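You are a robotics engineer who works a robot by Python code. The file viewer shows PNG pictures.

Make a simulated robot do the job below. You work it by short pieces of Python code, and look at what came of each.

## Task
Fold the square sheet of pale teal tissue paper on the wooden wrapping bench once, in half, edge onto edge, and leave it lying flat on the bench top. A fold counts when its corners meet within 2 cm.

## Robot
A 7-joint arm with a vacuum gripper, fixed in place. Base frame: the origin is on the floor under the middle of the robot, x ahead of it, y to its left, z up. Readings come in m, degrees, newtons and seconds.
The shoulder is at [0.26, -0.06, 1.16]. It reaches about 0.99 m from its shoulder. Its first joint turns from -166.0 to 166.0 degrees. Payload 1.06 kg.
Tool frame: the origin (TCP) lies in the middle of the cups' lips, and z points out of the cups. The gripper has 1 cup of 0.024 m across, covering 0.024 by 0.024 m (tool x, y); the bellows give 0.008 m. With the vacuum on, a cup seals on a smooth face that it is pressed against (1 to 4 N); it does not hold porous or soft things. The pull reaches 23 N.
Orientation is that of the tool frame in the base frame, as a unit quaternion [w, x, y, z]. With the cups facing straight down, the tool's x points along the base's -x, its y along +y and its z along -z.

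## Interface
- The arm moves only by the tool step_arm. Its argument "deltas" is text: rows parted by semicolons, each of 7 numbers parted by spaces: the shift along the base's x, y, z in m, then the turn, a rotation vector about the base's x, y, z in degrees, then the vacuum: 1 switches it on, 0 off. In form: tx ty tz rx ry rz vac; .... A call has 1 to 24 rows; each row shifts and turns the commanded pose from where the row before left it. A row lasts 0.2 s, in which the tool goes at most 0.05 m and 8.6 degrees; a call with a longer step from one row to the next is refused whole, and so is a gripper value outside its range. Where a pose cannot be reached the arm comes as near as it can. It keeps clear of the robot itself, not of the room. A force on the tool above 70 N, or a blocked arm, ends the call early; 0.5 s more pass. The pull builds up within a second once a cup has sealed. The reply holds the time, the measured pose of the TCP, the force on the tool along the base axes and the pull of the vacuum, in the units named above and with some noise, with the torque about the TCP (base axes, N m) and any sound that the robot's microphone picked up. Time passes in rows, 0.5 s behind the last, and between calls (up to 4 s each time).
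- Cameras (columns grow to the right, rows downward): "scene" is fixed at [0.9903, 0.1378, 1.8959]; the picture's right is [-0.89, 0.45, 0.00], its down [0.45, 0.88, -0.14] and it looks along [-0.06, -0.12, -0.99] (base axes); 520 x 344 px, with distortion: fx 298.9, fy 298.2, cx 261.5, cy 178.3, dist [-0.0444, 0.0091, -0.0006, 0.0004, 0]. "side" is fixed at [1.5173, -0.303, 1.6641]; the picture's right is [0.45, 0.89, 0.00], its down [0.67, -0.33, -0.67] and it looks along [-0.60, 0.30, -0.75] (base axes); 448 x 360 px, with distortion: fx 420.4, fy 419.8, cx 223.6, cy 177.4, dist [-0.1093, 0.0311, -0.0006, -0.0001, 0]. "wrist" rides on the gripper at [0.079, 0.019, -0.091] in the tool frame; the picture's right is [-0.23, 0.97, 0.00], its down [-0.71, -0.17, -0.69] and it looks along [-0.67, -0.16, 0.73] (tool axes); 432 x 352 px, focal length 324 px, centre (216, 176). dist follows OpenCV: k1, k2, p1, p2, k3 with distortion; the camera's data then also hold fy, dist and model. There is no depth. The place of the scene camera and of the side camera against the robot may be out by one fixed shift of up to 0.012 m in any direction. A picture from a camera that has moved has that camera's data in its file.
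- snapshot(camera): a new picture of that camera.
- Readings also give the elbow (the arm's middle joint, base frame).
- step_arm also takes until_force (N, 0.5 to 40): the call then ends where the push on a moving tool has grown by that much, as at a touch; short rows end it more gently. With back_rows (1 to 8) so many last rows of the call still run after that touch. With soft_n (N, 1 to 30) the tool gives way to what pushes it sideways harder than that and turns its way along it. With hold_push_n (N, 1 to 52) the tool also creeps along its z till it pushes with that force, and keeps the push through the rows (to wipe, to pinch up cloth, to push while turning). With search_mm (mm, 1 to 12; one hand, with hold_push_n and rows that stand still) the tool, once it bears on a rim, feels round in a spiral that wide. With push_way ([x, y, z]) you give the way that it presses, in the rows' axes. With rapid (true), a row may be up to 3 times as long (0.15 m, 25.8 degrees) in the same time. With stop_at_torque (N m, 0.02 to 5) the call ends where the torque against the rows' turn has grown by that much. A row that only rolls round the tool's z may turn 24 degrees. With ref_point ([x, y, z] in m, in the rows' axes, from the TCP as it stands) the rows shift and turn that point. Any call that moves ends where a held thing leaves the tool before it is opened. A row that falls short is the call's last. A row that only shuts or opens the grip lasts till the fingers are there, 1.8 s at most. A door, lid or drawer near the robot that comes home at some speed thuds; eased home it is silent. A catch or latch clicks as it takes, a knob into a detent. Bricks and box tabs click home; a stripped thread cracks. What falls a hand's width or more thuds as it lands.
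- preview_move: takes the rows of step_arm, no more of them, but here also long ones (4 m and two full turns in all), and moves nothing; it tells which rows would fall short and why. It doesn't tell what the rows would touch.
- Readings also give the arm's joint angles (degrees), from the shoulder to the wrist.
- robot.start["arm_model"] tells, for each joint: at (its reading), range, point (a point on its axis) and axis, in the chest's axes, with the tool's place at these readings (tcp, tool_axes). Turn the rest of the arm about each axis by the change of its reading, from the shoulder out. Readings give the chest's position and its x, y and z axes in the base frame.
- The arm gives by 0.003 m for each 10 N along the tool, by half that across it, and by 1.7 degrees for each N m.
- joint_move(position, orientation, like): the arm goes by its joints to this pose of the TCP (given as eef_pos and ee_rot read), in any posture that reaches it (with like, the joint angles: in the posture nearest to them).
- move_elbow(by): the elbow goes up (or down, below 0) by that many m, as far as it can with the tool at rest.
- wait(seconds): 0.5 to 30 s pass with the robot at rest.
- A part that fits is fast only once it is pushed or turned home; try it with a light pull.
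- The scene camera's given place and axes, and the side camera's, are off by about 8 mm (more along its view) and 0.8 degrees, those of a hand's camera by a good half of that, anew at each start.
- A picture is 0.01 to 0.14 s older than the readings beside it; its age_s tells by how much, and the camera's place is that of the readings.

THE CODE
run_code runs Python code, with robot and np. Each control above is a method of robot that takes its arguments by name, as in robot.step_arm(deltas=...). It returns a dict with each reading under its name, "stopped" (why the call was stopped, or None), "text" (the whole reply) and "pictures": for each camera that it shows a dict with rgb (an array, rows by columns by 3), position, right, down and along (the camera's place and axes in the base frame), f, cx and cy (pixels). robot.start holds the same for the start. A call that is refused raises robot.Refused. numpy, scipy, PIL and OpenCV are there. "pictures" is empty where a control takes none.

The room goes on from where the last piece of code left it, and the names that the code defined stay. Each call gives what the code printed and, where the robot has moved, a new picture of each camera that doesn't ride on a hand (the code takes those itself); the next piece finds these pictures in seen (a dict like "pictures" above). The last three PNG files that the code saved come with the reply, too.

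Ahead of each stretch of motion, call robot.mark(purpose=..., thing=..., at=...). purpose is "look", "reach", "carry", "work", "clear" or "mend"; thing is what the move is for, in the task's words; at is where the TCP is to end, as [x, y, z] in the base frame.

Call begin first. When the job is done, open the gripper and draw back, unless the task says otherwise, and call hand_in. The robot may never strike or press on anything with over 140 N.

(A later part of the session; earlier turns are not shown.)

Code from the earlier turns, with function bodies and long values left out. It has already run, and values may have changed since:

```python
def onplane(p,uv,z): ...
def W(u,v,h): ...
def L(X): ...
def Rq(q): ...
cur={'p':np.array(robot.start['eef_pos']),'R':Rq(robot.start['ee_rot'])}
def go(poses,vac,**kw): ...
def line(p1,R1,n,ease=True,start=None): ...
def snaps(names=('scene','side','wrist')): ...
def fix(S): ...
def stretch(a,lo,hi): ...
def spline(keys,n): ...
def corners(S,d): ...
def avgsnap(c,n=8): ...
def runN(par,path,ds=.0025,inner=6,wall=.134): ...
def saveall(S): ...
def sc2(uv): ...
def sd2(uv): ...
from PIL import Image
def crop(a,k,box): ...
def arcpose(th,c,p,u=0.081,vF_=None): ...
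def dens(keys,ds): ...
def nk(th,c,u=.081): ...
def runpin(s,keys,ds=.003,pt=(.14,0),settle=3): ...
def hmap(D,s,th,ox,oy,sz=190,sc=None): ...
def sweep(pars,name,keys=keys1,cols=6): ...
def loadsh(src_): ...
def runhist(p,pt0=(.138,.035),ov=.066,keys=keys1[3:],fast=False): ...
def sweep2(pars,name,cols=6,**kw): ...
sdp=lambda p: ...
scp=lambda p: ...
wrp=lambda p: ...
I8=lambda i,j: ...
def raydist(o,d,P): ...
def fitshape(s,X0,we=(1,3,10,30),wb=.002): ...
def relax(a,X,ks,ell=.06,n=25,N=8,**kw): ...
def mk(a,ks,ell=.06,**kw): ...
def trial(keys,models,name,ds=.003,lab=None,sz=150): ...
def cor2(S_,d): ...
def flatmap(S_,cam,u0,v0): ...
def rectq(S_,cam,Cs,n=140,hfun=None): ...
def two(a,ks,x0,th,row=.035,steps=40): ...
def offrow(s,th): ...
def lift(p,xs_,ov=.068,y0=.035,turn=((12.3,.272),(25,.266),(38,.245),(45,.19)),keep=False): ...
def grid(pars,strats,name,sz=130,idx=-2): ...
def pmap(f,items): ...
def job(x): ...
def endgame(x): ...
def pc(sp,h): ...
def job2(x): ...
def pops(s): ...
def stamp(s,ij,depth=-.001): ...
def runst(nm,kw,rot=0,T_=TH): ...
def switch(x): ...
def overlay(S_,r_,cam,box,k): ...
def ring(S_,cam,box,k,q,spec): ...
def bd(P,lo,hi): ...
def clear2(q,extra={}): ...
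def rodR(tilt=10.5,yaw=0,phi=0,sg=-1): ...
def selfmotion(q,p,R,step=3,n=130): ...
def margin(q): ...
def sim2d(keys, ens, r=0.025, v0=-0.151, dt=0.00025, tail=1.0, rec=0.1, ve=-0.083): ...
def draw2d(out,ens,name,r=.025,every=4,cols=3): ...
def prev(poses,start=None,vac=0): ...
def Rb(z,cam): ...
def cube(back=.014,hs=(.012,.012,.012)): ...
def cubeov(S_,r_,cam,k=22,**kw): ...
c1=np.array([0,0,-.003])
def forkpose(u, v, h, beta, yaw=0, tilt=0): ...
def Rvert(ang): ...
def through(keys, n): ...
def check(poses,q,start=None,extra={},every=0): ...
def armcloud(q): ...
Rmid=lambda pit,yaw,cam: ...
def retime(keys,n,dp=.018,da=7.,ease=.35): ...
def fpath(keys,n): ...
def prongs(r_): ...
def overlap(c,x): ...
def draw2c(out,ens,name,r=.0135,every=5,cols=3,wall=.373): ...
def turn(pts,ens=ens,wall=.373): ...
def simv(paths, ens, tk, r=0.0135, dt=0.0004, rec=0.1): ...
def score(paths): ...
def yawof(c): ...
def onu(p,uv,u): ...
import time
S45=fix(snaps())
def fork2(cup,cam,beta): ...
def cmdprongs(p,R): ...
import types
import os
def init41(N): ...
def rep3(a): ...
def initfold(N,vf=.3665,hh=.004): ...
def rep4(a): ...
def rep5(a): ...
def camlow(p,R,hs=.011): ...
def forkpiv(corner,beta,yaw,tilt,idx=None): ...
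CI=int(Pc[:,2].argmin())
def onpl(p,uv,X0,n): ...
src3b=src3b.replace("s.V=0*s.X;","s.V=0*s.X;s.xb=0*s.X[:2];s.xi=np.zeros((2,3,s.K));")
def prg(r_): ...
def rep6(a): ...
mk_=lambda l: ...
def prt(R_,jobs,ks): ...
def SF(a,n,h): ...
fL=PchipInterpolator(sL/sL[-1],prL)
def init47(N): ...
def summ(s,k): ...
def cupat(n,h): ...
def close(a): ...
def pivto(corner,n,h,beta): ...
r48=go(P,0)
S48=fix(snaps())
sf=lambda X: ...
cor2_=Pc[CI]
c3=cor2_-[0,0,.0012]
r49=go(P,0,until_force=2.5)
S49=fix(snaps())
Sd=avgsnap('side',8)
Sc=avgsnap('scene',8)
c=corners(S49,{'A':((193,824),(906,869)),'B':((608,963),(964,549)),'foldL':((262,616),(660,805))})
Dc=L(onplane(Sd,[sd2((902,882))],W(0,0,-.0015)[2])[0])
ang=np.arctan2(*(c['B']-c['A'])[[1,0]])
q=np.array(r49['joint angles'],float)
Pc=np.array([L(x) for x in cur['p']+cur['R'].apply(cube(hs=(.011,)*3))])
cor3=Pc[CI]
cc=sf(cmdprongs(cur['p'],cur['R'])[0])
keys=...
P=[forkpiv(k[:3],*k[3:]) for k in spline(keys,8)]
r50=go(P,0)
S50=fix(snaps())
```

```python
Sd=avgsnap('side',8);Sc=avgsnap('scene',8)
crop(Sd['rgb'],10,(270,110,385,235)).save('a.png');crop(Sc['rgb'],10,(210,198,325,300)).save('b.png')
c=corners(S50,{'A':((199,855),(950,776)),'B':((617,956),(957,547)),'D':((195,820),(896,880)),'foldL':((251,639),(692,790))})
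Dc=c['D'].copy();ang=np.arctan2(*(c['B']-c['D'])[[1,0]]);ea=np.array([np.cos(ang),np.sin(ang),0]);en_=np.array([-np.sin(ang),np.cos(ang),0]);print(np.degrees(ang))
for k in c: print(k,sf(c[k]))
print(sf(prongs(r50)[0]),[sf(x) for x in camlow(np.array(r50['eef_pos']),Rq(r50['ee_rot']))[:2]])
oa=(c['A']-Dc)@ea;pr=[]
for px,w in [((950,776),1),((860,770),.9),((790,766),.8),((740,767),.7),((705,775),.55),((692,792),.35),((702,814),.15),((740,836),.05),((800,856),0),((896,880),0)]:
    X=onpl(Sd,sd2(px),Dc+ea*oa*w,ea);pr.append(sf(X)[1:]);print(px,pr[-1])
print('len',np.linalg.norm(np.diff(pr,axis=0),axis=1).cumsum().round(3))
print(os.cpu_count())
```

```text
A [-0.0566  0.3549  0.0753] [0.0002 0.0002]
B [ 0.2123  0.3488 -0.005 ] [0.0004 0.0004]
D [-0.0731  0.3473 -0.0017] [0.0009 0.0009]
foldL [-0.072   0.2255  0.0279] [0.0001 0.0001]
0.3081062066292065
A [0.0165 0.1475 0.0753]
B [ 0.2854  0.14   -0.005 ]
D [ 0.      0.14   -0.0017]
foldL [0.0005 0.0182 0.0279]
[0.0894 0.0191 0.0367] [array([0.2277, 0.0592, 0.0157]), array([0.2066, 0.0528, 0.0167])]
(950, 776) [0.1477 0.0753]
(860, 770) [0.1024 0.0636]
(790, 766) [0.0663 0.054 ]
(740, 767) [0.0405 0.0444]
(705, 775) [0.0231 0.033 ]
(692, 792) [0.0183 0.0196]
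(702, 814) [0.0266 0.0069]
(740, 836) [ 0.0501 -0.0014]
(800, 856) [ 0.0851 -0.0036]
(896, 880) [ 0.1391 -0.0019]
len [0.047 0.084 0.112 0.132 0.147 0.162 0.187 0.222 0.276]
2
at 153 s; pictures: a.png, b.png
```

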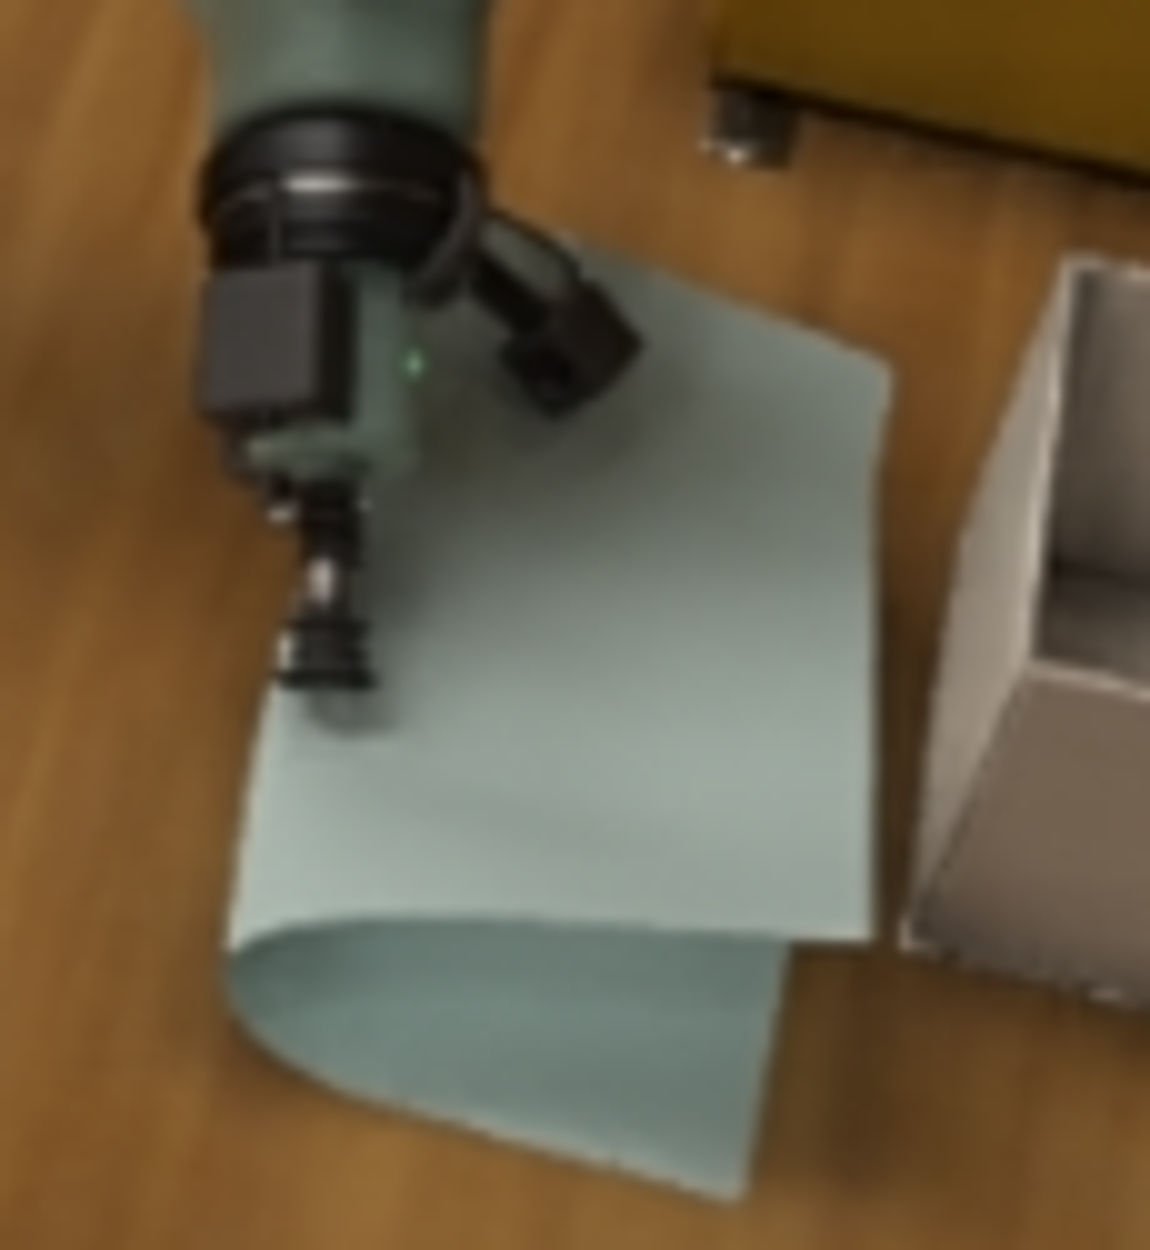

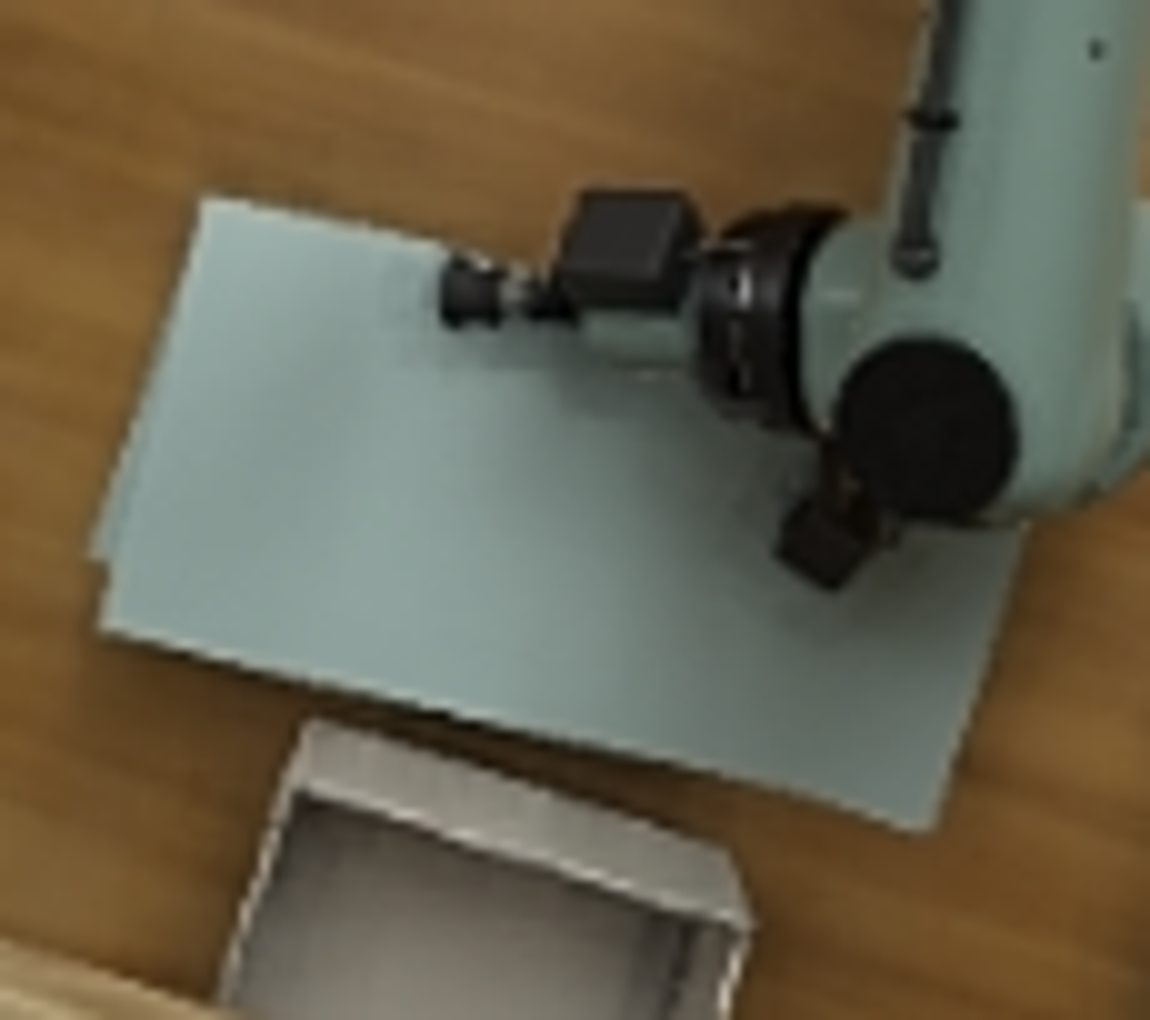

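```python
src3c=src3b.replace("+20*np.sign(th)*np.maximum(abs(th)-3.08,0)","+s.kst*np.sign(th)*np.maximum(abs(th)-np.pi+s.dmin,0)")
src3c=src3c.replace("s.th0=np.zeros((h,s.K));","s.r=en[:,6];s.dmin=np.maximum(4*s.r/d,.03);s.kst=60;s.fl=((s.M[:,1]<.14-1.5*d)*2.+(abs(s.M[:,1]-.14+d)<1e-6)*2.)[:,None]*s.r;s.th0=np.zeros((h,s.K));")
src3c=src3c.replace("Nb=np.maximum(-4e5*X[2]-400*V[2],0)*(X[2]<0)","zz=X[2]-s.fl;Nb=np.maximum(-2e5*zz-400*V[2],0)*(zz<0)")
m3=types.ModuleType('m3');exec(src3c,m3.__dict__)
# sheet frame as the model's frame: x along, y = n
def initS(N,op):
    X=[]
    for j in range(N+1):
        t=j/N;pl=fL(t);pc=np.array([abs(t-.5)*.28,(.003 if t<.5 else 0)+.006*np.exp(-((t-.45)/.07)**2)])
        for i in range(N+1):
            w=op*max(0,1-i/N/.85);n_,h_=pl*w+pc*(1-w);X.append((.28*i/N+.015*w*pl[1]/.088,n_,h_))
    return np.array(X)
RS=[.012,.008]
def PP(cup,cam): return [np.array(cup)+[0,0,RS[0]],np.array(cam)+[0,0,RS[1]]]
ST={45:PP((.083,.070,.008),(.21,.042,.0075)),46:PP((.085,.066,.034),(.22,.043,.0045)),47:PP((.1,.066,.1),(.224,.0436,.007)),48:PP((.086,.014,.016),(.223,.045,.007)),49:PP((.089,.016,.000),(.21,.048,.0046)),50:PP((.091,.016,.025),(.22,.052,.0157))}
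OB={45:'gap .022 tip .012 A 0 B .013',46:'gap .055 tip .02 A .049 B .002',47:'gap .088 tip .035 A .089 B 0',48:'gap .03 tip .007 A .028 B .011',49:'gap .013 tip .009 A .0105 B .001',50:'gap .077 tip .028 A .077 B 0'}
def sm2(s,k):
    N=s.N;X=s.X[:,:,k].T.reshape(N+1,N+1,3);g=(X[:N//2,0,2]-X[:N//2:-1,0,2]).max();return '%3d %3d %3d %3d %3d'%tuple(1e3*np.array([g,X[N//2,0,2],X[0,0,2],X[0,N,2],np.linalg.norm((X[0,0]-X[N,0])[:2])]))
def fit2(a):
    N,dg,en=a;s=m3.M3(en,N,dg);s.wall=0;dt=3e-4 if N<14 else 2.5e-4;out={}
    s.init(initS(N,.1));s.damp=25;s.run([0,.35],[ST[45]]*2,RS,dt);out[45]=[sm2(s,k) for k in range(s.K)];s.damp=8
    s.run([0,.3,.5],[ST[45],ST[46],ST[46]],RS,dt);out[46]=[sm2(s,k) for k in range(s.K)]
    s.run([0,.2,.55],[ST[46],ST[47],ST[47]],RS,dt);out[47]=[sm2(s,k) for k in range(s.K)]
    s.init(initS(N,.1));s.damp=25;s.run([0,.35],[ST[48]]*2,RS,dt);out[48]=[sm2(s,k) for k in range(s.K)];s.damp=10
    s.run([0,.2,.45],[ST[48],ST[49],ST[49]],RS,dt);out[49]=[sm2(s,k) for k in range(s.K)]
    s.run([0,.3,.65],[ST[49],ST[50],ST[50]],RS,dt);out[50]=[sm2(s,k) for k in range(s.K)]
    return out
def mk2(kbs,rs,lin=0,ks=3e5,y=9): return [(kb,lin,.3,1.,ks,y,r) for kb in kbs for r in rs]
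def prt2(jobs,R_):
    print('gap tip A B dA');print(' '*22+' | '.join('%-19s'%x for x in ('22  12   0  13   2','55  20  49   2   8','88  35  89   0  15','30   7  28  11   8','13   9  10   1   1','77  28  77   0  18')))
    for jb,o in zip(jobs,R_):
        for k,e in enumerate(jb[2]): print('%2d %d %.2f %d %.4f %.0e'%(jb[0],jb[1],e[0],e[1],e[6],e[4]),' | '.join(o[st][k] for st in range(45,51)))
jobs=[(N,dg,mk2(kbs,(.001,.0025))) for N,kbs in ((8,(.6,1.,1.5)),(10,(.35,.6,.9)),(12,(.25,.35,.5)),(14,(.2,.3,.4))) for dg in (0,1)]
t0=time.time();R8=pmap(fit2,jobs);print(time.time()-t0);prt2(jobs,R8)
```

```text
139.80160975456238
gap tip A B dA
                      22  12   0  13   2  | 55  20  49   2   8  | 88  35  89   0  15  | 30   7  28  11   8  | 13   9  10   1   1  | 77  28  77   0  18 
 8 0 0.60 0 0.0010 3e+05   3   0   1   1   0 |   3   0   1   1   0 |   3   0   1   1   0 |   3   0   1   1   0 |   3   0   1   1   0 |   3   0   1   1   0
 8 0 0.60 0 0.0025 3e+05   8   0   4   4   1 |   9   0   4   4   1 |   9   0   4   4   1 |   9   0   4   4   1 |   9   0   6   4   2 |   9   0   4   4   1
 8 0 1.00 0 0.0010 3e+05   3   0   1   1   0 |   3   0   1   1   0 |   3   0   1   1   0 |  55   6  55   1  15 |   3   0   1   1   0 |   3   0   1   1   0
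 8 0 1.00 0 0.0025 3e+05   9   0   5   4   1 |  51  12  49   4  12 | 107  30 110  19  39 |  51   6  51   4  13 |  11   0   8   4   2 | 105  19 106  19  46
 8 0 1.50 0 0.0010 3e+05  12   1   6   1   1 |  53  13  52   1  10 | 125  39 135  32  56 |  80   7  80  12  30 |   3   0   2   1   0 |   3   0   1   1   0
 8 0 1.50 0 0.0025 3e+05  11   1   7   4   1 |  53  13  53   4  11 | 125  38 134  35  56 |  78   7  78  14  29 |  13   0  13   5   2 | 130  29 135  43  71
 8 1 0.60 0 0.0010 3e+05   2   2   1   1   0 |   2   2   1   1   0 |   2   2   1   1   0 |   2   2   1   1   0 |   2   1   1   1   0 |   2   2   1   1   0
 8 1 0.60 0 0.0025 3e+05   8   7   4   4   1 |   8   8   4   5   2 |   8   7   4   4   1 |   8   7   4   4   1 |   7   4   4   5   0 |   8   6   4   4   1
 8 1 1.00 0 0.0010 3e+05  10   9   1   1   1 |  43  31  35   1  10 | 110  63 110   8  48 |  38  23  33   2   5 |   2   1   1   1   0 |   3   2   1   1   0
 8 1 1.00 0 0.0025 3e+05  10   9   4   5   1 |  44  33  35   4  13 | 107  64 107   8  49 |  39  23  34   4   5 |   7   4   4   6   1 |  87  35  87  26  18
 8 1 1.50 0 0.0010 3e+05  12  12   1   3   1 |  46  34  41   1  14 | 152  72 154  33  60 |  74  24  74  19  12 |   2   1   1   2   0 | 141  44 141  47  45
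 8 1 1.50 0 0.0025 3e+05  11  10   5   6   1 |  47  36  42   4  16 | 148  71 150  32  59 |  71  25  71  19  11 |   8   4   4   7   0 | 138  45 138  45  43
10 0 0.35 0 0.0010 3e+05   3   0   1   1   0 |   3   0   1   1   0 |   3   0   1   1   0 |   3   0   1   1   1 |   3   0   1   1   0 |   3   0   1   1   0
10 0 0.35 0 0.0025 3e+05  10   0   4   4   1 |  48  14  32   4  14 |  65  17  59   4  28 |  32   6  18   4   8 |  12   0   5   4   5 |  44  10  30   4  15
10 0 0.60 0 0.0010 3e+05  18   3   6   1   3 |  52  15  44   1  15 | 103  16 103   4  65 |  50   8  48   1  16 |   3   0   1   1   0 |   3   0   1   1   0
10 0 0.60 0 0.0025 3e+05  18   2   9   4   3 |  53  14  44   4  19 |  96  28  97   5  36 |  50   8  48   4  16 |  16   0  11   4   6 |  76  14  75   4  36
10 0 0.90 0 0.0010 3e+05  24   5  11   1   3 |  54  16  46   1  14 | 118  33 122  19  52 | 110  20 110   6  60 | 110  12 110  14  84 | 120  19 120  14  83
10 0 0.90 0 0.0025 3e+05  23   5  14   5   3 |  54  15  47   4  15 | 117  33 121  21  50 | 110  20 110  11  62 | 109  12 109  17  83 | 120  20 121  12  80
10 1 0.35 0 0.0010 3e+05   3   2   1   1   1 |   3   2   1   1   1 |   3   2   1   1   1 |   3   2   1   1   1 |   2   2   1   1   1 |   3   2   1   1   0
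10 1 0.35 0 0.0025 3e+05  11  10   4   4   1 |  39  35   5   4  12 |  51  47  23   4  30 |  25  20   4   4   3 |   8   6   4   5   1 |  38  33   4   4  11
10 1 0.60 0 0.0010 3e+05  16  16   2   1   2 |  45  32  21   1   9 |  77  58  74   1  47 |  37  24  19   1   4 |   3   2   1   1   0 |   3   2   1   1   0
10 1 0.60 0 0.0025 3e+05  15  15   5   5   2 |  44  35  20   4  14 |  76  58  72   4  47 |  37  24  20   4   5 |   9   7   4   5   1 |  55  37  41   4  20
10 1 0.90 0 0.0010 3e+05  20  22   7   2   5 |  47  37  29   1  16 | 105  72 106   4  65 |  53  26  53   7   9 |   3   2   1   2   1 |  77  38  77  21  24
10 1 0.90 0 0.0025 3e+05  19  20  10   5   4 |  46  39  28   4  20 | 103  71 104   6  63 |  52  26  51   8   8 |  11   8   5   6   1 |  72  37  72  20  22
12 0 0.25 0 0.0010 3e+05  21   5   3   1   5 |  49  13  29   1  24 |  60  13  48   1  37 |  30   6   7   1  10 |   4   0   1   1   0 |   3   0   1   1   0
12 0 0.25 0 0.0025 3e+05  21   4   6   4   4 |  50  12  31   4  26 |  61  11  52   4  44 |  30   6  10   4   9 |  14   0   5   4   6 |  41  12  19   4  15
12 0 0.35 0 0.0010 3e+05  28   7   8   1   6 |  52  12  35   1  29 |  77  16  75   1  45 |  38   8  24   1  11 |   4   0   1   1   1 |   3   0   1   1   1
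12 0 0.35 0 0.0025 3e+05  27   7  10   4   6 |  52  13  37   4  26 |  78  18  77   4  42 |  40   8  28   4  13 |  17   0   9   4   8 |  56  12  46   4  26
12 0 0.50 0 0.0010 3e+05  33   9  12   3   9 |  55  13  41   1  29 |  98  21  98   2  53 |  68  13  63   1  40 |  90   5  90   2  96 |  96  13  96   1  76
12 0 0.50 0 0.0025 3e+05  32   8  14   6   8 |  54  15  40   4  21 |  97  22  98   5  50 |  76  17  72   4  41 |  96   7  96   5  95 |  96  13  96   4  74
12 1 0.25 0 0.0010 3e+05  18  18   1   1   2 |  41  36   1   1  14 |  35  51   1   1  48 |  29  21   1   1   3 |   3   2   1   1   1 |   3   2   1   1   1
12 1 0.25 0 0.0025 3e+05  17  17   4   4   3 |  41  35   4   4  13 |  41  46   4   4  34 |  29  21   4   4   3 |   9   8   4   4   2 |  41  38   4   6  28
12 1 0.35 0 0.0010 3e+05  22  26   3   2   9 |  44  35   4   1  10 |  46  54  18   1  48 |  33  24   2   1   3 |   3   2   1   1   2 |  38  56  12   5  67
12 1 0.35 0 0.0025 3e+05  21  23   5   5   6 |  42  36   5   4  14 |  42  56  14   5  57 |  34  23   5   4   3 |  11   9   4   5   2 |  45  42  10   7  34
12 1 0.50 0 0.0010 3e+05  27  33   7   5  16 |  40  42   8   1  28 |  56  64  41   1  67 |  46  29  27   1  10 |  35  24  22   4   8 |  45  69  32   6  89
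12 1 0.50 0 0.0025 3e+05  26  32  10   8  15 |  40  42   9   4  29 |  58  63  45   4  65 |  45  28  28   4   8 |  30  20  18   7   6 |  46  68  33   9  87
14 0 0.20 0 0.0010 3e+05  35   8   6   1  16 |  54   3  41   1  68 |  64   0  64   1 124 |  33   7   8   1  16 |   5   0   1   1   6 |  41   8  13   1  28
14 0 0.20 0 0.0025 3e+05  33   9   9   4  12 |  53   4  39   4  62 |  61   0  61   4 112 |  33   7  11   4  15 |  20   0   8   4  11 |  41   9  15   4  26
14 0 0.30 0 0.0010 3e+05  39   7  11   3  31 |  56   3  45   2  71 |  84   0  84   1 170 |  52   7  37   2  37 |  68   2  67   2  88 |  69   2  68   1  86
14 0 0.30 0 0.0025 3e+05  39   7  14   6  29 |  55   4  43   5  64 |  86   0  86   4 155 |  54   8  41   5  37 |  68   3  67   5  87 |  69   3  68   4  85
14 0 0.40 0 0.0010 3e+05  43   5  16   7  47 |  50   0  35   2 100 |  95   0  95 156 215 |  81   4  81  62  97 |  34   4  34  59 276 |  27  35  23   1 268
14 0 0.40 0 0.0025 3e+05  43   6  18  10  45 |  48   0  29   4 103 | 100   0 100 150 205 |  84   4  84  67  99 |  24   4  24  43 277 |  28  33  24   4 269
14 1 0.20 0 0.0010 3e+05  26  27   2   2   8 |  40  37   1   2  17 |  31  49   1   2  57 |  33  26   1   1  10 |   3   3   1   2   3 |  32  50   1   3  59
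14 1 0.20 0 0.0025 3e+05  26  26   4   5   8 |  41  36   4   5  17 |  34  49   4   5  55 |  34  26   4   5  11 |  16  14   4   5   4 |  33  50   4   5  62
14 1 0.30 0 0.0010 3e+05  23  38   3   8  36 |  36  40   1  52  65 |  83  25  83  31 265 |  39  33   1   3  18 |  29  66   1  69  87 |  63  57  41  69  80
14 1 0.30 0 0.0025 3e+05  24  37   6  11  32 |  36  40   4  59  66 |  79  24  79  38 266 |  40  33   4   6  19 |  37  57  31  68 110 | 109  59 109  92  84
14 1 0.40 0 0.0010 3e+05  20  41   4  10  49 |  33  40   1  56  77 | 153  24 153  80 152 |  46  39  19   6  43 |  98  25  98  30 256 |   1  42   1   1 263
14 1 0.40 0 0.0025 3e+05  21  40   7  13  48 |  32  39   4  77  73 | 149  27 149  79 196 |  47  39  23   9  43 |  81  22  81  23 265 |   4  41   4   4 264
at 153 s; pictures: none, as the robot has not moved
```

```python
jobs=[(8,2,mk2((.8,1.2),(.001,.0025))+mk2((.25,.4),(.001,),1)+mk2((.5,),(.001,),.3)),(10,2,mk2((.45,.7),(.001,.0025))+mk2((.2,.3),(.001,),1)+mk2((.4,),(.001,),.3)),
      (12,2,mk2((.3,.45),(.001,.0025))+mk2((.2,.3),(.001,),1)),(10,0,mk2((.45,.6),(.0015,.0025),0,1.5e6)+mk2((.2,.3),(.001,),1,1.5e6)),(10,1,mk2((.45,.6),(.0015,.0025),0,1.5e6)+mk2((.2,.3),(.001,),1,1.5e6)),(8,0,mk2((.25,.4),(.001,),1,1.5e6)+mk2((.8,1.1),(.0025,),0,1.5e6)+mk2((.8,1.1),(.0025,),0,6e4))]
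t0=time.time();R9=pmap(fit2,jobs);print(time.time()-t0);prt2(jobs,R9)
```

```text
93.07398009300232
gap tip A B dA
                      22  12   0  13   2  | 55  20  49   2   8  | 88  35  89   0  15  | 30   7  28  11   8  | 13   9  10   1   1  | 77  28  77   0  18 
 8 2 0.80 0 0.0010 3e+05   2   0   1   1   0 |   2   0   1   1   0 |   2   0   1   1   0 |  36  16  26   1   2 |   2   0   1   1   0 |   2   0   1   1   0
 8 2 0.80 0 0.0025 3e+05   7   3   4   4   0 |  50  25  43   4   5 | 103  48 104   5  25 |  45  17  41   4   4 |   8   0   4   4   0 |  74  24  74   4  13
 8 2 1.20 0 0.0010 3e+05   8   4   1   1   0 |  51  23  46   1   4 | 133  59 136  13  42 |  76  18  76   8  17 |   2   0   1   1   0 |   2   0   1   1   0
 8 2 1.20 0 0.0025 3e+05   8   4   4   4   0 |  52  25  48   4   5 | 131  58 134  14  41 |  73  19  73   8  15 |   8   0   4   4   1 | 129  38 130  28  40
 8 2 0.25 1 0.0010 3e+05  33  24   2   2   3 |  46  33   9   1   5 |  62  49  28   1  20 |  38  15   8   1  14 |  31   4   7   2  17 |  61  42  25   1  10
 8 2 0.40 1 0.0010 3e+05  35  27   4   7   1 |  51  33  21   1   4 |  80  60  69   1  34 |  51  16  37   1  14 |  56   4  51   3  37 |  81  50  65   1  18
 8 2 0.50 0 0.0010 3e+05  22  17   3   1   0 |  48  28  26   1   3 |  81  45  76   1  18 |  42  16  29   1   7 |  21   7  11   1   3 |  61  25  50   1   8
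10 2 0.45 0 0.0010 3e+05  18   9   2   1   0 |  51  24  27   1   8 |  81  43  75   1  14 |  40  17  23   1   4 |   3   0   1   1   0 |   3   1   1   1   0
10 2 0.45 0 0.0025 3e+05  16   8   5   4   0 |  50  27  28   4   4 |  78  47  70   4  21 |  40  17  24   4   4 |   9   1   4   4   2 |  52  22  38   4   6
10 2 0.70 0 0.0010 3e+05  28  16  10   1   0 |  53  26  37   1   5 | 108  54 109   3  29 |  56  18  55   1   9 |   3   0   1   1   0 |  71  25  71   1  12
10 2 0.70 0 0.0025 3e+05  27  15  13   4   0 |  54  26  39   5   5 | 105  56 107   5  31 |  55  18  53   4   9 |  12   2   6   5   3 |  71  25  71   4  11
10 2 0.20 1 0.0010 3e+05  41  25   3   4   0 |  48  31   5   3   8 |  48  45   6   2  23 |  39  16   2   2  14 |  34  11  11   2  18 |  46  25   2   2   9
10 2 0.30 1 0.0010 3e+05  42  27   5   7   2 |  51  30  12   5   8 |  60  52  34   3  32 |  44  17  18   3  15 |  41  11  25   5  19 |  54  29  24   3   2
10 2 0.40 0 0.0010 3e+05  38  23   8   5   1 |  50  27  19   2   5 |  75  47  62   1  20 |  43  17  24   2   8 |  35  11  22   5  10 |  57  28  37   2   2
12 2 0.30 0 0.0010 3e+05  30  19   5   1   1 |  51  25  14   1  11 |  65  39  43   1   8 |  35  17   4   1   5 |   2   0   1   1   0 |   2   0   1   1   0
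12 2 0.30 0 0.0025 3e+05  30  18   7   4   0 |  51  26  15   4   9 |  63  42  40   4  14 |  36  17   7   4   4 |   9   2   4   4   1 |  48  25  16   4   2
12 2 0.45 0 0.0010 3e+05  35  21   9   1   1 |  53  25  25   1   8 |  84  44  80   1  16 |  67  26  62   1  11 |  88  36  88   1  16 |  84  50  77   1  21
12 2 0.45 0 0.0025 3e+05  35  20  11   4   1 |  53  26  25   4   7 |  83  45  79   4  17 |  67  26  61   4  10 |  85  35  84   4  15 |  84  48  78   4  18
12 2 0.20 1 0.0010 3e+05  35  25   2   3   1 |  50  26   4   2  11 |  57  19  26   1  27 |  44  23   1   2   7 |  58  14  37   1  37 |  55  29  11   1  10
12 2 0.30 1 0.0010 3e+05  39  26   5   6   1 |  54  25  14   3  13 |  71  22  61   2  28 |  62  26  44   2  10 |  71  15  65   2  43 |  68  17  59   1  36
10 0 0.45 0 0.0015 2e+06  11   0   3   2   2 |  50  18  39   2   9 |  77  25  75   2  24 |  34   8  24   2   8 |   6   0   3   2   0 |   5   0   2   2   0
10 0 0.45 0 0.0025 2e+06  12   0   5   4   2 |  50  18  42   4  10 |  75  23  73   4  25 |  34   8  25   4   8 |  12   0   7   4   3 |  50  13  41   4  15
10 0 0.60 0 0.0015 2e+06  15   2   5   2   3 |  52  18  44   2  11 |  98  30  99   8  32 |  43   9  39   2  10 |   6   0   3   2   0 |  62  14  59   2  22
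10 0 0.60 0 0.0025 2e+06  15   2   7   4   3 |  51  18  43   4  10 |  94  34  95   8  25 |  43   9  39   4  10 |  12   0   7   4   3 |  62  14  60   4  22
10 0 0.20 1 0.0010 2e+06  33   8   3   1  25 |  54  14  27   1  37 |  55  14  28   1  41 |  40   1  17   1  39 |  49   2  30   2  85 |  56   9  36   1  55
10 0 0.30 1 0.0010 2e+06  33   7   4   1  31 |  53  13  28   1  42 |  59  15  40   1  43 |  66  10  54   1  58 |  64   2  60   1  88 |  67   4  63   1  84
10 1 0.45 0 0.0015 2e+06  11  10   2   2   1 |  45  30  18   2   5 |  71  51  62   2  31 |  25  18   2   2   2 |   4   3   2   2   0 |   5   4   2   2   0
10 1 0.45 0 0.0025 2e+06  11  11   4   4   2 |  44  32  17   4   8 |  69  51  60   4  33 |  26  19   4   4   2 |   8   6   4   5   1 |  42  31  13   4  10
10 1 0.60 0 0.0015 2e+06  14  13   2   3   2 |  47  28  29   2   5 |  98  53  98   3  33 |  32  20  13   2   3 |   4   3   2   2   0 |  52  33  37   2  14
10 1 0.60 0 0.0025 2e+06  13  13   4   5   2 |  46  29  29   4   6 |  88  54  88   4  36 |  32  20  14   4   3 |   8   6   4   5   1 |  51  33  36   4  14
10 1 0.20 1 0.0010 2e+06  17  40   1   3  37 |  21  55   1   2  73 |  15  57   1   2 102 |  33  22   1   1   7 |  26  22   7   1  13 |  34  36   1   1  37
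10 1 0.30 1 0.0010 2e+06  12  43   1   4  53 |  20  59   2   3  81 |  14  65   1   3 111 |  33  27   1   2  24 |  57  45  10   1  22 |  28  60   1   1  77
 8 0 0.25 1 0.0010 2e+06  31   0   3   1  30 |  54  11  34   3  38 |  65  16  52   2  37 |  39   0  21   1  31 |  29   0  17   1  15 |  60  14  41   1  39
 8 0 0.40 1 0.0010 2e+06  32   0   5   3  34 |  55  12  36   3  40 |  77  23  73   3  32 |  49   0  42   3  38 |  74  10  70   7  67 |  71  18  65   1  41
 8 0 0.80 0 0.0025 2e+06   9   0   5   4   1 |  10   0   5   4   1 |   9   0   5   4   1 |  33   8  27   4   6 |  10   0   8   4   1 |  60  12  60   4  16
 8 0 1.10 0 0.0025 2e+06   9   0   5   4   1 |  50  15  49   4   8 | 116  40 121  27  38 |  48   8  48   4  10 |  11   0   8   4   1 |  97  17  98  32  35
 8 0 0.80 0 0.0025 6e+04   9   0   5   4   0 |  55  10  55   4  14 |  98  19  99   6  46 |  47   5  46   4  11 |  10   0   7   4   8 |  84   8  84   4  40
 8 0 1.10 0 0.0025 6e+04   9   0   5   4   0 |  51  10  49   4  12 | 119  23 121  24  63 |  67   4  67   5  24 |  11   0   9   4  10 | 119  13 119  30  79
at 153 s; pictures: none, as the robot has not moved
```

```python
def ideal(a):
    N,dg,en=a;s=m3.M3(en,N,dg);s.wall=0;s.init(np.array([(.28*i/N,abs(j/N-.5)*.28,.002 if j<N/2 else .001 if j==N/2 else 0) for j in range(N+1) for i in range(N+1)]));s.damp=60;far=[np.array([0,0,1.])]*2
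    s.run([0,.5],[far]*2,RS,3e-4);s.damp=10;s.run([0,.8],[far]*2,RS,3e-4);return [sm2(s,k) for k in range(s.K)]
jobs=[(N,dg,mk2(kbs,(.001,.0015,.002,.0025),0,1e6)) for N,kbs in ((8,(.8,1.)),(10,(.45,.6)),(12,(.3,.4))) for dg in (0,2)]
t0=time.time();R10=pmap(ideal,jobs);print(time.time()-t0)
for jb,o in zip(jobs,R10):
    for k in (0,4): print(jb[:2],jb[2][k][0],' | '.join(o[k:k+4]))
```

```text
46.52872920036316
(8, 0) 0.8   3   0   1   1   0 |   5   0   2   2   0 |   4   1   3   3 279 |   5   1   4   4 279
(8, 0) 1.0   3   0   1   1   0 |   3   0   2   2 279 |   4   1   3   3 279 |   5   2   4   4 279
(8, 2) 0.8   2   0   1   1   0 |   4   1   2   2   0 |   4   1   3   3 279 |   5   2   4   4 279
(8, 2) 1.0   2   0   1   1   0 |   3   1   2   2 279 |   4   1   3   3 279 |   5   2   4   4 279
(10, 0) 0.45   3   0   1   1   0 |   3   1   2   2 279 |   4   1   3   3 279 |   5   2   4   4 279
(10, 0) 0.6   3   0   1   1   0 |   3   1   2   2 279 |   4   1   3   3 279 |   5   2   4   4 279
(10, 2) 0.45   3   0   1   1   0 |   3   1   2   2 279 |   4   1   3   3 279 |   5   2   4   4 279
(10, 2) 0.6   3   1   1   1   0 |   3   1   2   2 279 |   4   2   3   3 279 |   5   2   4   4 279
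(12, 0) 0.3   3   0   1   1   0 |   3   1   3  22 280 |   5   1   5   3 279 |   5   2   4  12 279
(12, 0) 0.4   2   0   1   1 279 |   3   1   2   2 279 |   4   1   3   3 279 |   5   2   4   4 279
(12, 2) 0.3   2   0   1   1   0 |   8   1   8   8 279 |   5   2   5   5 279 |   5   3   5   5 279
(12, 2) 0.4   2   0   1   1 279 |   3   1   2   2 279 |   4   2   3   3 279 |   5   3   4   4 279
at 153 s; pictures: none, as the robot has not moved
```

```python
def ideal(a):
    N,dg,en=a;s=m3.M3(en,N,dg);s.wall=0;s.init(np.array([(.28*i/N,abs(j/N-.5)*.28,.002 if j<N/2 else .001 if j==N/2 else 0) for j in range(N+1) for i in range(N+1)]));s.damp=40;far=[np.array([0,0,1.])]*2
    dm=s.dmin.copy();fl=s.fl.copy();s.fl=s.fl*0+np.minimum(fl,.002)
    for w in np.linspace(0,1,40):
        s.dmin=.05+(dm-.05)*w;s.fl=np.minimum(fl,.002+.004*w);s.run([0,.02],[far]*2,RS,3e-4)
    s.damp=10;s.run([0,.8],[far]*2,RS,3e-4);return [sm2(s,k) for k in range(s.K)]
t0=time.time();R10=pmap(ideal,jobs);print(time.time()-t0)
for jb,o in zip(jobs,R10):
    for k in (0,4): print(jb[:2],jb[2][k][0],' | '.join(o[k:k+4]))
print(R10[4])
```

```text
52.26120638847351
(8, 0) 0.8   3   0   1   1   0 |   5   0   2   2   0 |   7   0   3   3   0 |   5   2   4   4 279
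(8, 0) 1.0   3   0   1   1   0 |   5   0   2   2   0 |   4   1   3   3 279 |   5   2   4   4 279
(8, 2) 0.8   2   0   1   1   0 |   4   1   2   2   0 |   6   2   3   3   0 |   5   2   4   4 279
(8, 2) 1.0   2   0   1   1   0 |   4   1   2   2   0 |   4   1   3   3 279 |   5   2   4   4 279
(10, 0) 0.45   3   0   1   1   0 |   5   0   2   2   0 |   4   1   4  19 279 |   5   2   4   4 279
(10, 0) 0.6   3   0   1   1   0 |   3   1   2   2 279 |   4   1   3   3 279 |   5   2   4   4 279
(10, 2) 0.45   3   1   1   1   0 |   5   2   2   2   0 |   4   2   4   4 279 |   5   2   4   4 279
(10, 2) 0.6   3   1   1   1   0 |   3   1   2   2 279 |   4   2   3   3 279 |   5   2   4   4 279
(12, 0) 0.3   3   0   1   1   0 |  97   0  97 121 179 |  13   1  13  57 279 |   6   2   6   6 279
(12, 0) 0.4 104   0 104 152 196 |   3   1   2   2 279 |   4   1   3   3 279 |   5   2   4   4 279
(12, 2) 0.3   2   0   1   1   0 |  64   3  64  64 265 |   4   2   4   4 279 |   5   2   5   5 279
(12, 2) 0.4   7   0   7   7 279 |   3   1   2   2 279 |   4   2   3   3 279 |   5   3   4   4 279
['  3   0   1   1   0', ' 97   0  97 121 179', ' 13   1  13  57 279', '  6   2   6   6 279', '104   0 104 152 196', '  3   1   2   2 279', '  4   1   3   3 279', '  5   2   4   4 279']
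at 153 s; pictures: none, as the robot has not moved
```

```python
def edgeprof(img,pic,x0,x1,yc,slope,X0,n,half=7):
    a=np.asarray(img,float);t=a[...,2]-a[...,0]*.75;out=[]
    for x in range(x0,x1):
        y=yc+slope*(x-x0);ys=np.arange(int(y-half),int(y+half)+1);col=t[ys,x];lo=np.median(col[:3]);hi=np.median(col[-3:]);k=np.nonzero(col>(lo+hi)/2)[0][0];yy=ys[k-1]+((lo+hi)/2-col[k-1])/(col[k]-col[k-1]);out.append(onpl(pic,np.array([x,yy]),X0,n))
    return np.array(out)
for nm,S_,Bc,an,x0,yc,sl in(('49',S49,(0.2072,0.3535,0),.87,316,133,.3),('45',S45,(0.2164,0.368,0),.4,323,132,.25),('48',S48,(0.204,0.3675,0),4.5,328,135.5,.3),('50',S50,(0.208,0.3488,0),.3,330,135.5,.38)):
    a_=np.radians(an);e_=np.array([np.cos(a_),np.sin(a_),0]);n_=np.array([-np.sin(a_),np.cos(a_),0])
    X=edgeprof(S_['side']['rgb'],S_['side'],x0,359,yc,sl,np.array(Bc),e_,5)
    print(nm,' '.join('%d:%d'%(1e3*((x-Bc)@n_+.14),1e3*x[2]) for x in X[::2]))
crop(stretch(np.asarray(S49['wrist']['rgb']),60,190),3,(0,0,432,270)).save('w.png')
```

```text
49 16:12 22:13 27:13 32:14 38:14 43:14 49:13 54:12 60:12 65:11 71:10 76:9 82:8 88:7 93:7 99:6 104:5 110:4 115:3 121:2 126:2 132:1
45 19:15 25:14 30:13 35:14 41:13 46:13 52:13 57:13 63:13 68:13 73:13 79:12 84:12 90:12 95:12 100:12 106:11 111:11
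48 34:10 40:10 45:10 51:10 57:9 62:9 68:8 73:8 79:8 84:8 89:7 95:7 100:7 106:6 111:6 117:5
50 58:17 64:15 69:14 75:13 81:11 86:10 92:9 97:8 103:7 108:6 114:5 120:5 125:3 131:2 136:1
at 153 s; pictures: w.png
```

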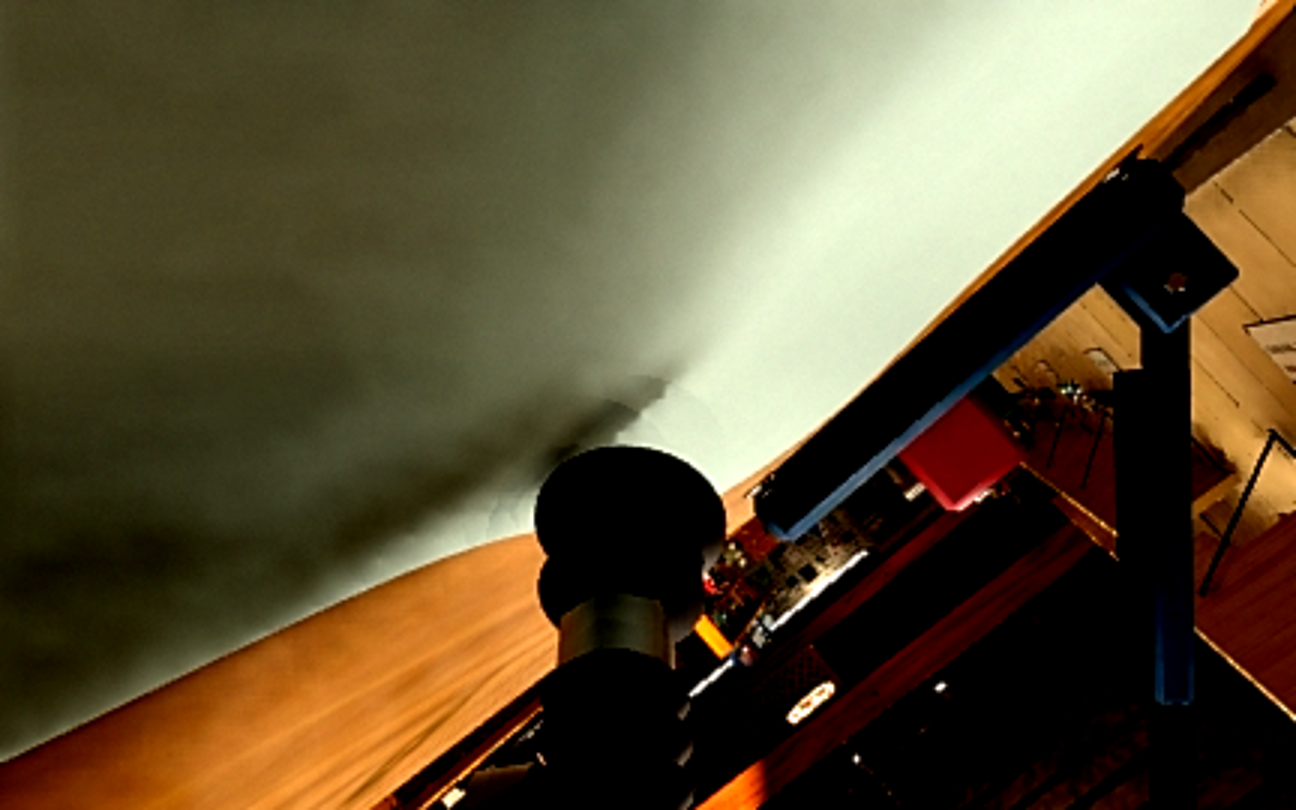

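```python
q=np.array(r50['joint angles'],float)
p49,R49=np.array(r49['eef_pos']),Rq(r49['ee_rot'])
tgt=p49-np.array([0,0,.0022])
P=line(tgt+[0,0,.003],R49,7)+line(tgt,R49,3,True,(tgt+[0,0,.003],R49))+[(tgt,R49)]*4
qn=check(P,q);print(camlow(tgt,R49)[:2,2])
robot.mark(purpose='work',thing='fold of the tissue paper',at=[float(x) for x in tgt])
r51=go(P,0)
S51=fix(snaps()); saveall(S51); print(r51['text'])
```

```text
step 0.005 1.2 margin 29 dq 1 err 0.0000 {'bench': (-0.003, 'tool', 9), 'cart': (0.129, 'upper', 6), 'box': (0.089, 'cam', 0), 'disp': (0.103, 'wrist', 0), 'shelf': (0.104, 'fend', 0)} 
   q [  2  89  72  56  44 -75 -44] elbow [ 0.13 -0.16  0.26] wrist [0.169 0.182 0.119] fore-end [0.135 0.2   0.175]
[0.00244462 0.00398564]
t 155.7 L [0.0128 0.228  0.0068] z [-0.794  0.232 -0.562] F [0.2, 0.8, 2.7] pull 0.0 stop None q [2.0, 88.3, 71.6, 56.4, 44.0, -75.2, -43.8]
time: 155.7
eef_pos: [1.0294, 0.1553, 0.9076]
ee_rot: [0.466, 0.492, 0.734, 0.041]
contact_force: [0.2, 0.8, 2.7]
mean force: [-0.25, 0.03, 2.9]
torque: [0.02, 0.03, -0.04]
pull: 0.0
joint angles: [2.0, 88.3, 71.6, 56.4, 44.0, -75.2, -43.8]
elbow: [0.6749, -0.0374, 1.1608]
joints allow a turn about the tool's z of: [240.0, -130.0]
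chest position: [0.2614, 0.0012, 1.1599]
chest axes: [[1.0, 0.0, -0.0013], [0.0, 1.0, -0.0001], [0.0013, 0.0001, 1.0]]
at 156 s; pictures: scene, side, wrist.png, scene.png, side.png
```

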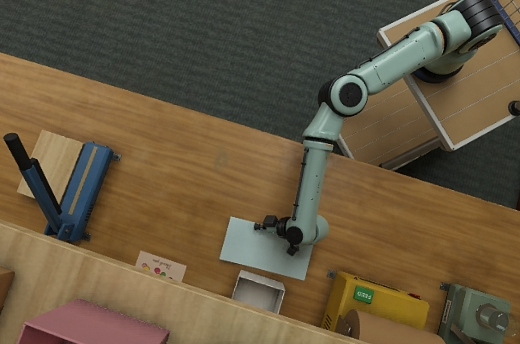

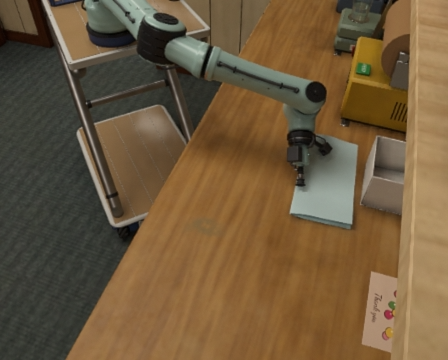

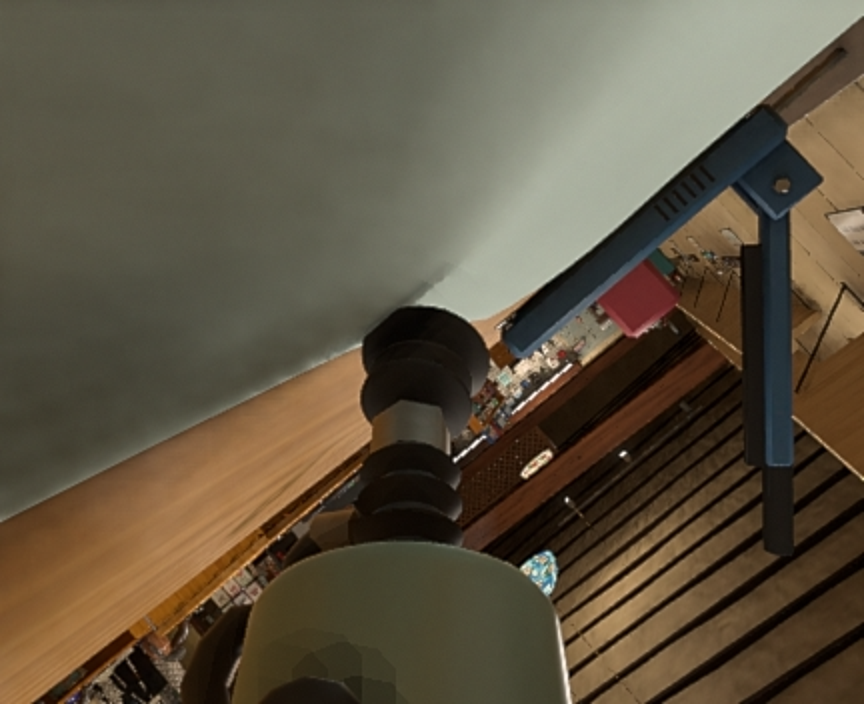

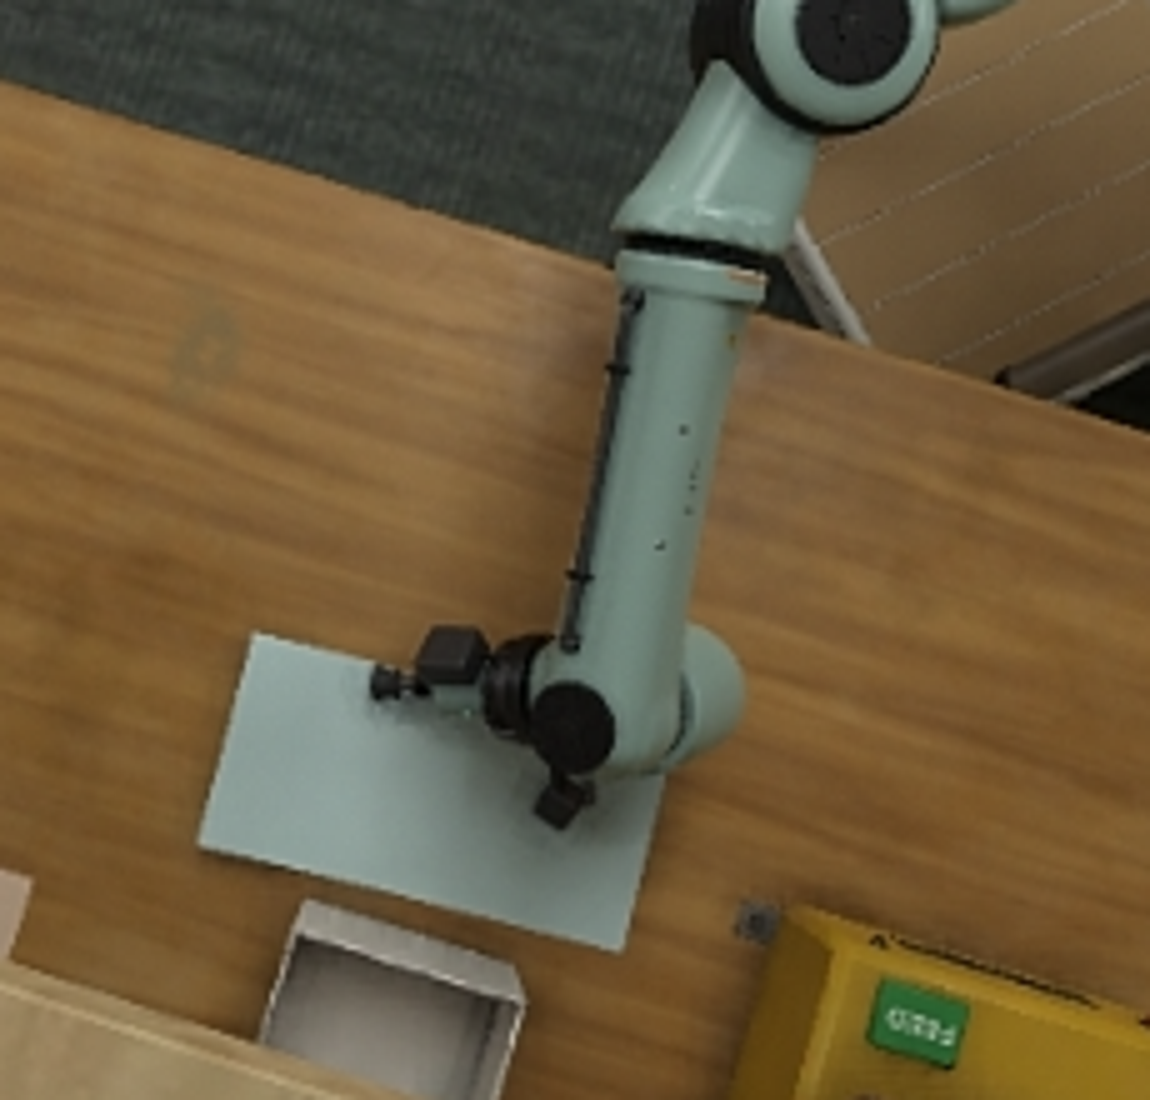

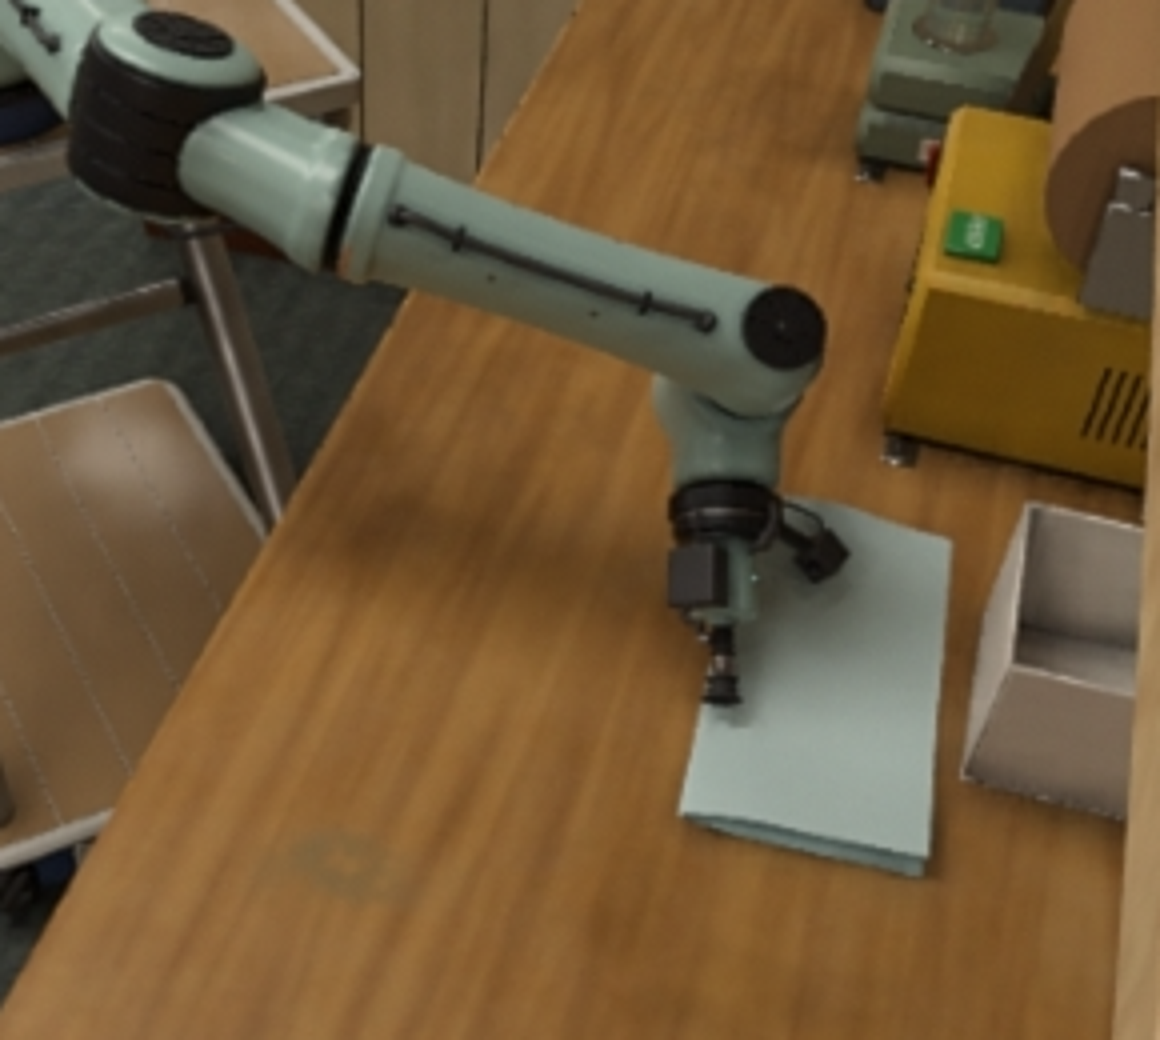

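```python
Sd51=avgsnap('side',8);Sw51=avgsnap('wrist',4)
c=corners(S51,{'A':((197,846),(929,858)),'B':((624,952),(953,540)),'foldL':((253,632),(679,815))})
Dc=L(onplane(Sd51,[sd2((922,877))],W(0,0,-.0015)[2])[0]);print('D',Dc)
ang=np.arctan2(*(c['B']-c['A'])[[1,0]]);ea=np.array([np.cos(ang),np.sin(ang),0]);en_=np.array([-np.sin(ang),np.cos(ang),0]);print(np.degrees(ang))
for k in c: print(k,sf(c[k]))
print(sf(prongs(r51)[0]),[sf(x) for x in camlow(np.array(r51['eef_pos']),Rq(r51['ee_rot']))[:2]])
w=robot.wait(seconds=6);print(w['text'])
Sd52=avgsnap('side',8);Sw52=avgsnap('wrist',4)
im=Image.new('RGB',(1200,1280));im.paste(crop(Sd51['rgb'],16,(283,195,358,235)),(0,0));im.paste(crop(Sd52['rgb'],16,(283,195,358,235)),(0,640));im.save('a.png')
im=Image.new('RGB',(1296,1200));im.paste(crop(stretch(Sw51['rgb'],40,190),3,(0,60,432,260)),(0,0));im.paste(crop(stretch(Sw52['rgb'],40,190),3,(0,60,432,260)),(0,600));im.save('b.png')
```

```text
A [-0.0651  0.3602  0.0146] [0.0004 0.0004]
B [ 0.2154  0.3449 -0.0026] [0.0006 0.0006]
foldL [-0.0743  0.2216  0.0062] [0.0001 0.0001]
D [-0.06668762  0.36001219 -0.0015    ]
-3.1213514505839237
A [0.0016 0.1403 0.0146]
B [ 0.2825  0.1403 -0.0026]
foldL [-0.0001  0.0013  0.0062]
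[0.089  0.0119 0.0085] [array([0.2057, 0.052 , 0.0017]), array([0.2264, 0.0594, 0.003 ])]
time: 161.7
eef_pos: [1.0294, 0.1553, 0.9076]
ee_rot: [0.466, 0.492, 0.734, 0.041]
contact_force: [-0.5, 0.2, 2.9]
mean force: [-0.37, 0.14, 2.9]
torque: [0.03, 0.04, -0.03]
pull: 0.1
joint angles: [2.0, 88.3, 71.6, 56.4, 44.0, -75.2, -43.8]
elbow: [0.6749, -0.0374, 1.1608]
chest position: [0.2614, 0.0012, 1.1599]
chest axes: [[1.0, 0.0, -0.0013], [0.0, 1.0, -0.0001], [0.0013, 0.0001, 1.0]]
at 162 s; pictures: scene, side, a.png, b.png
```

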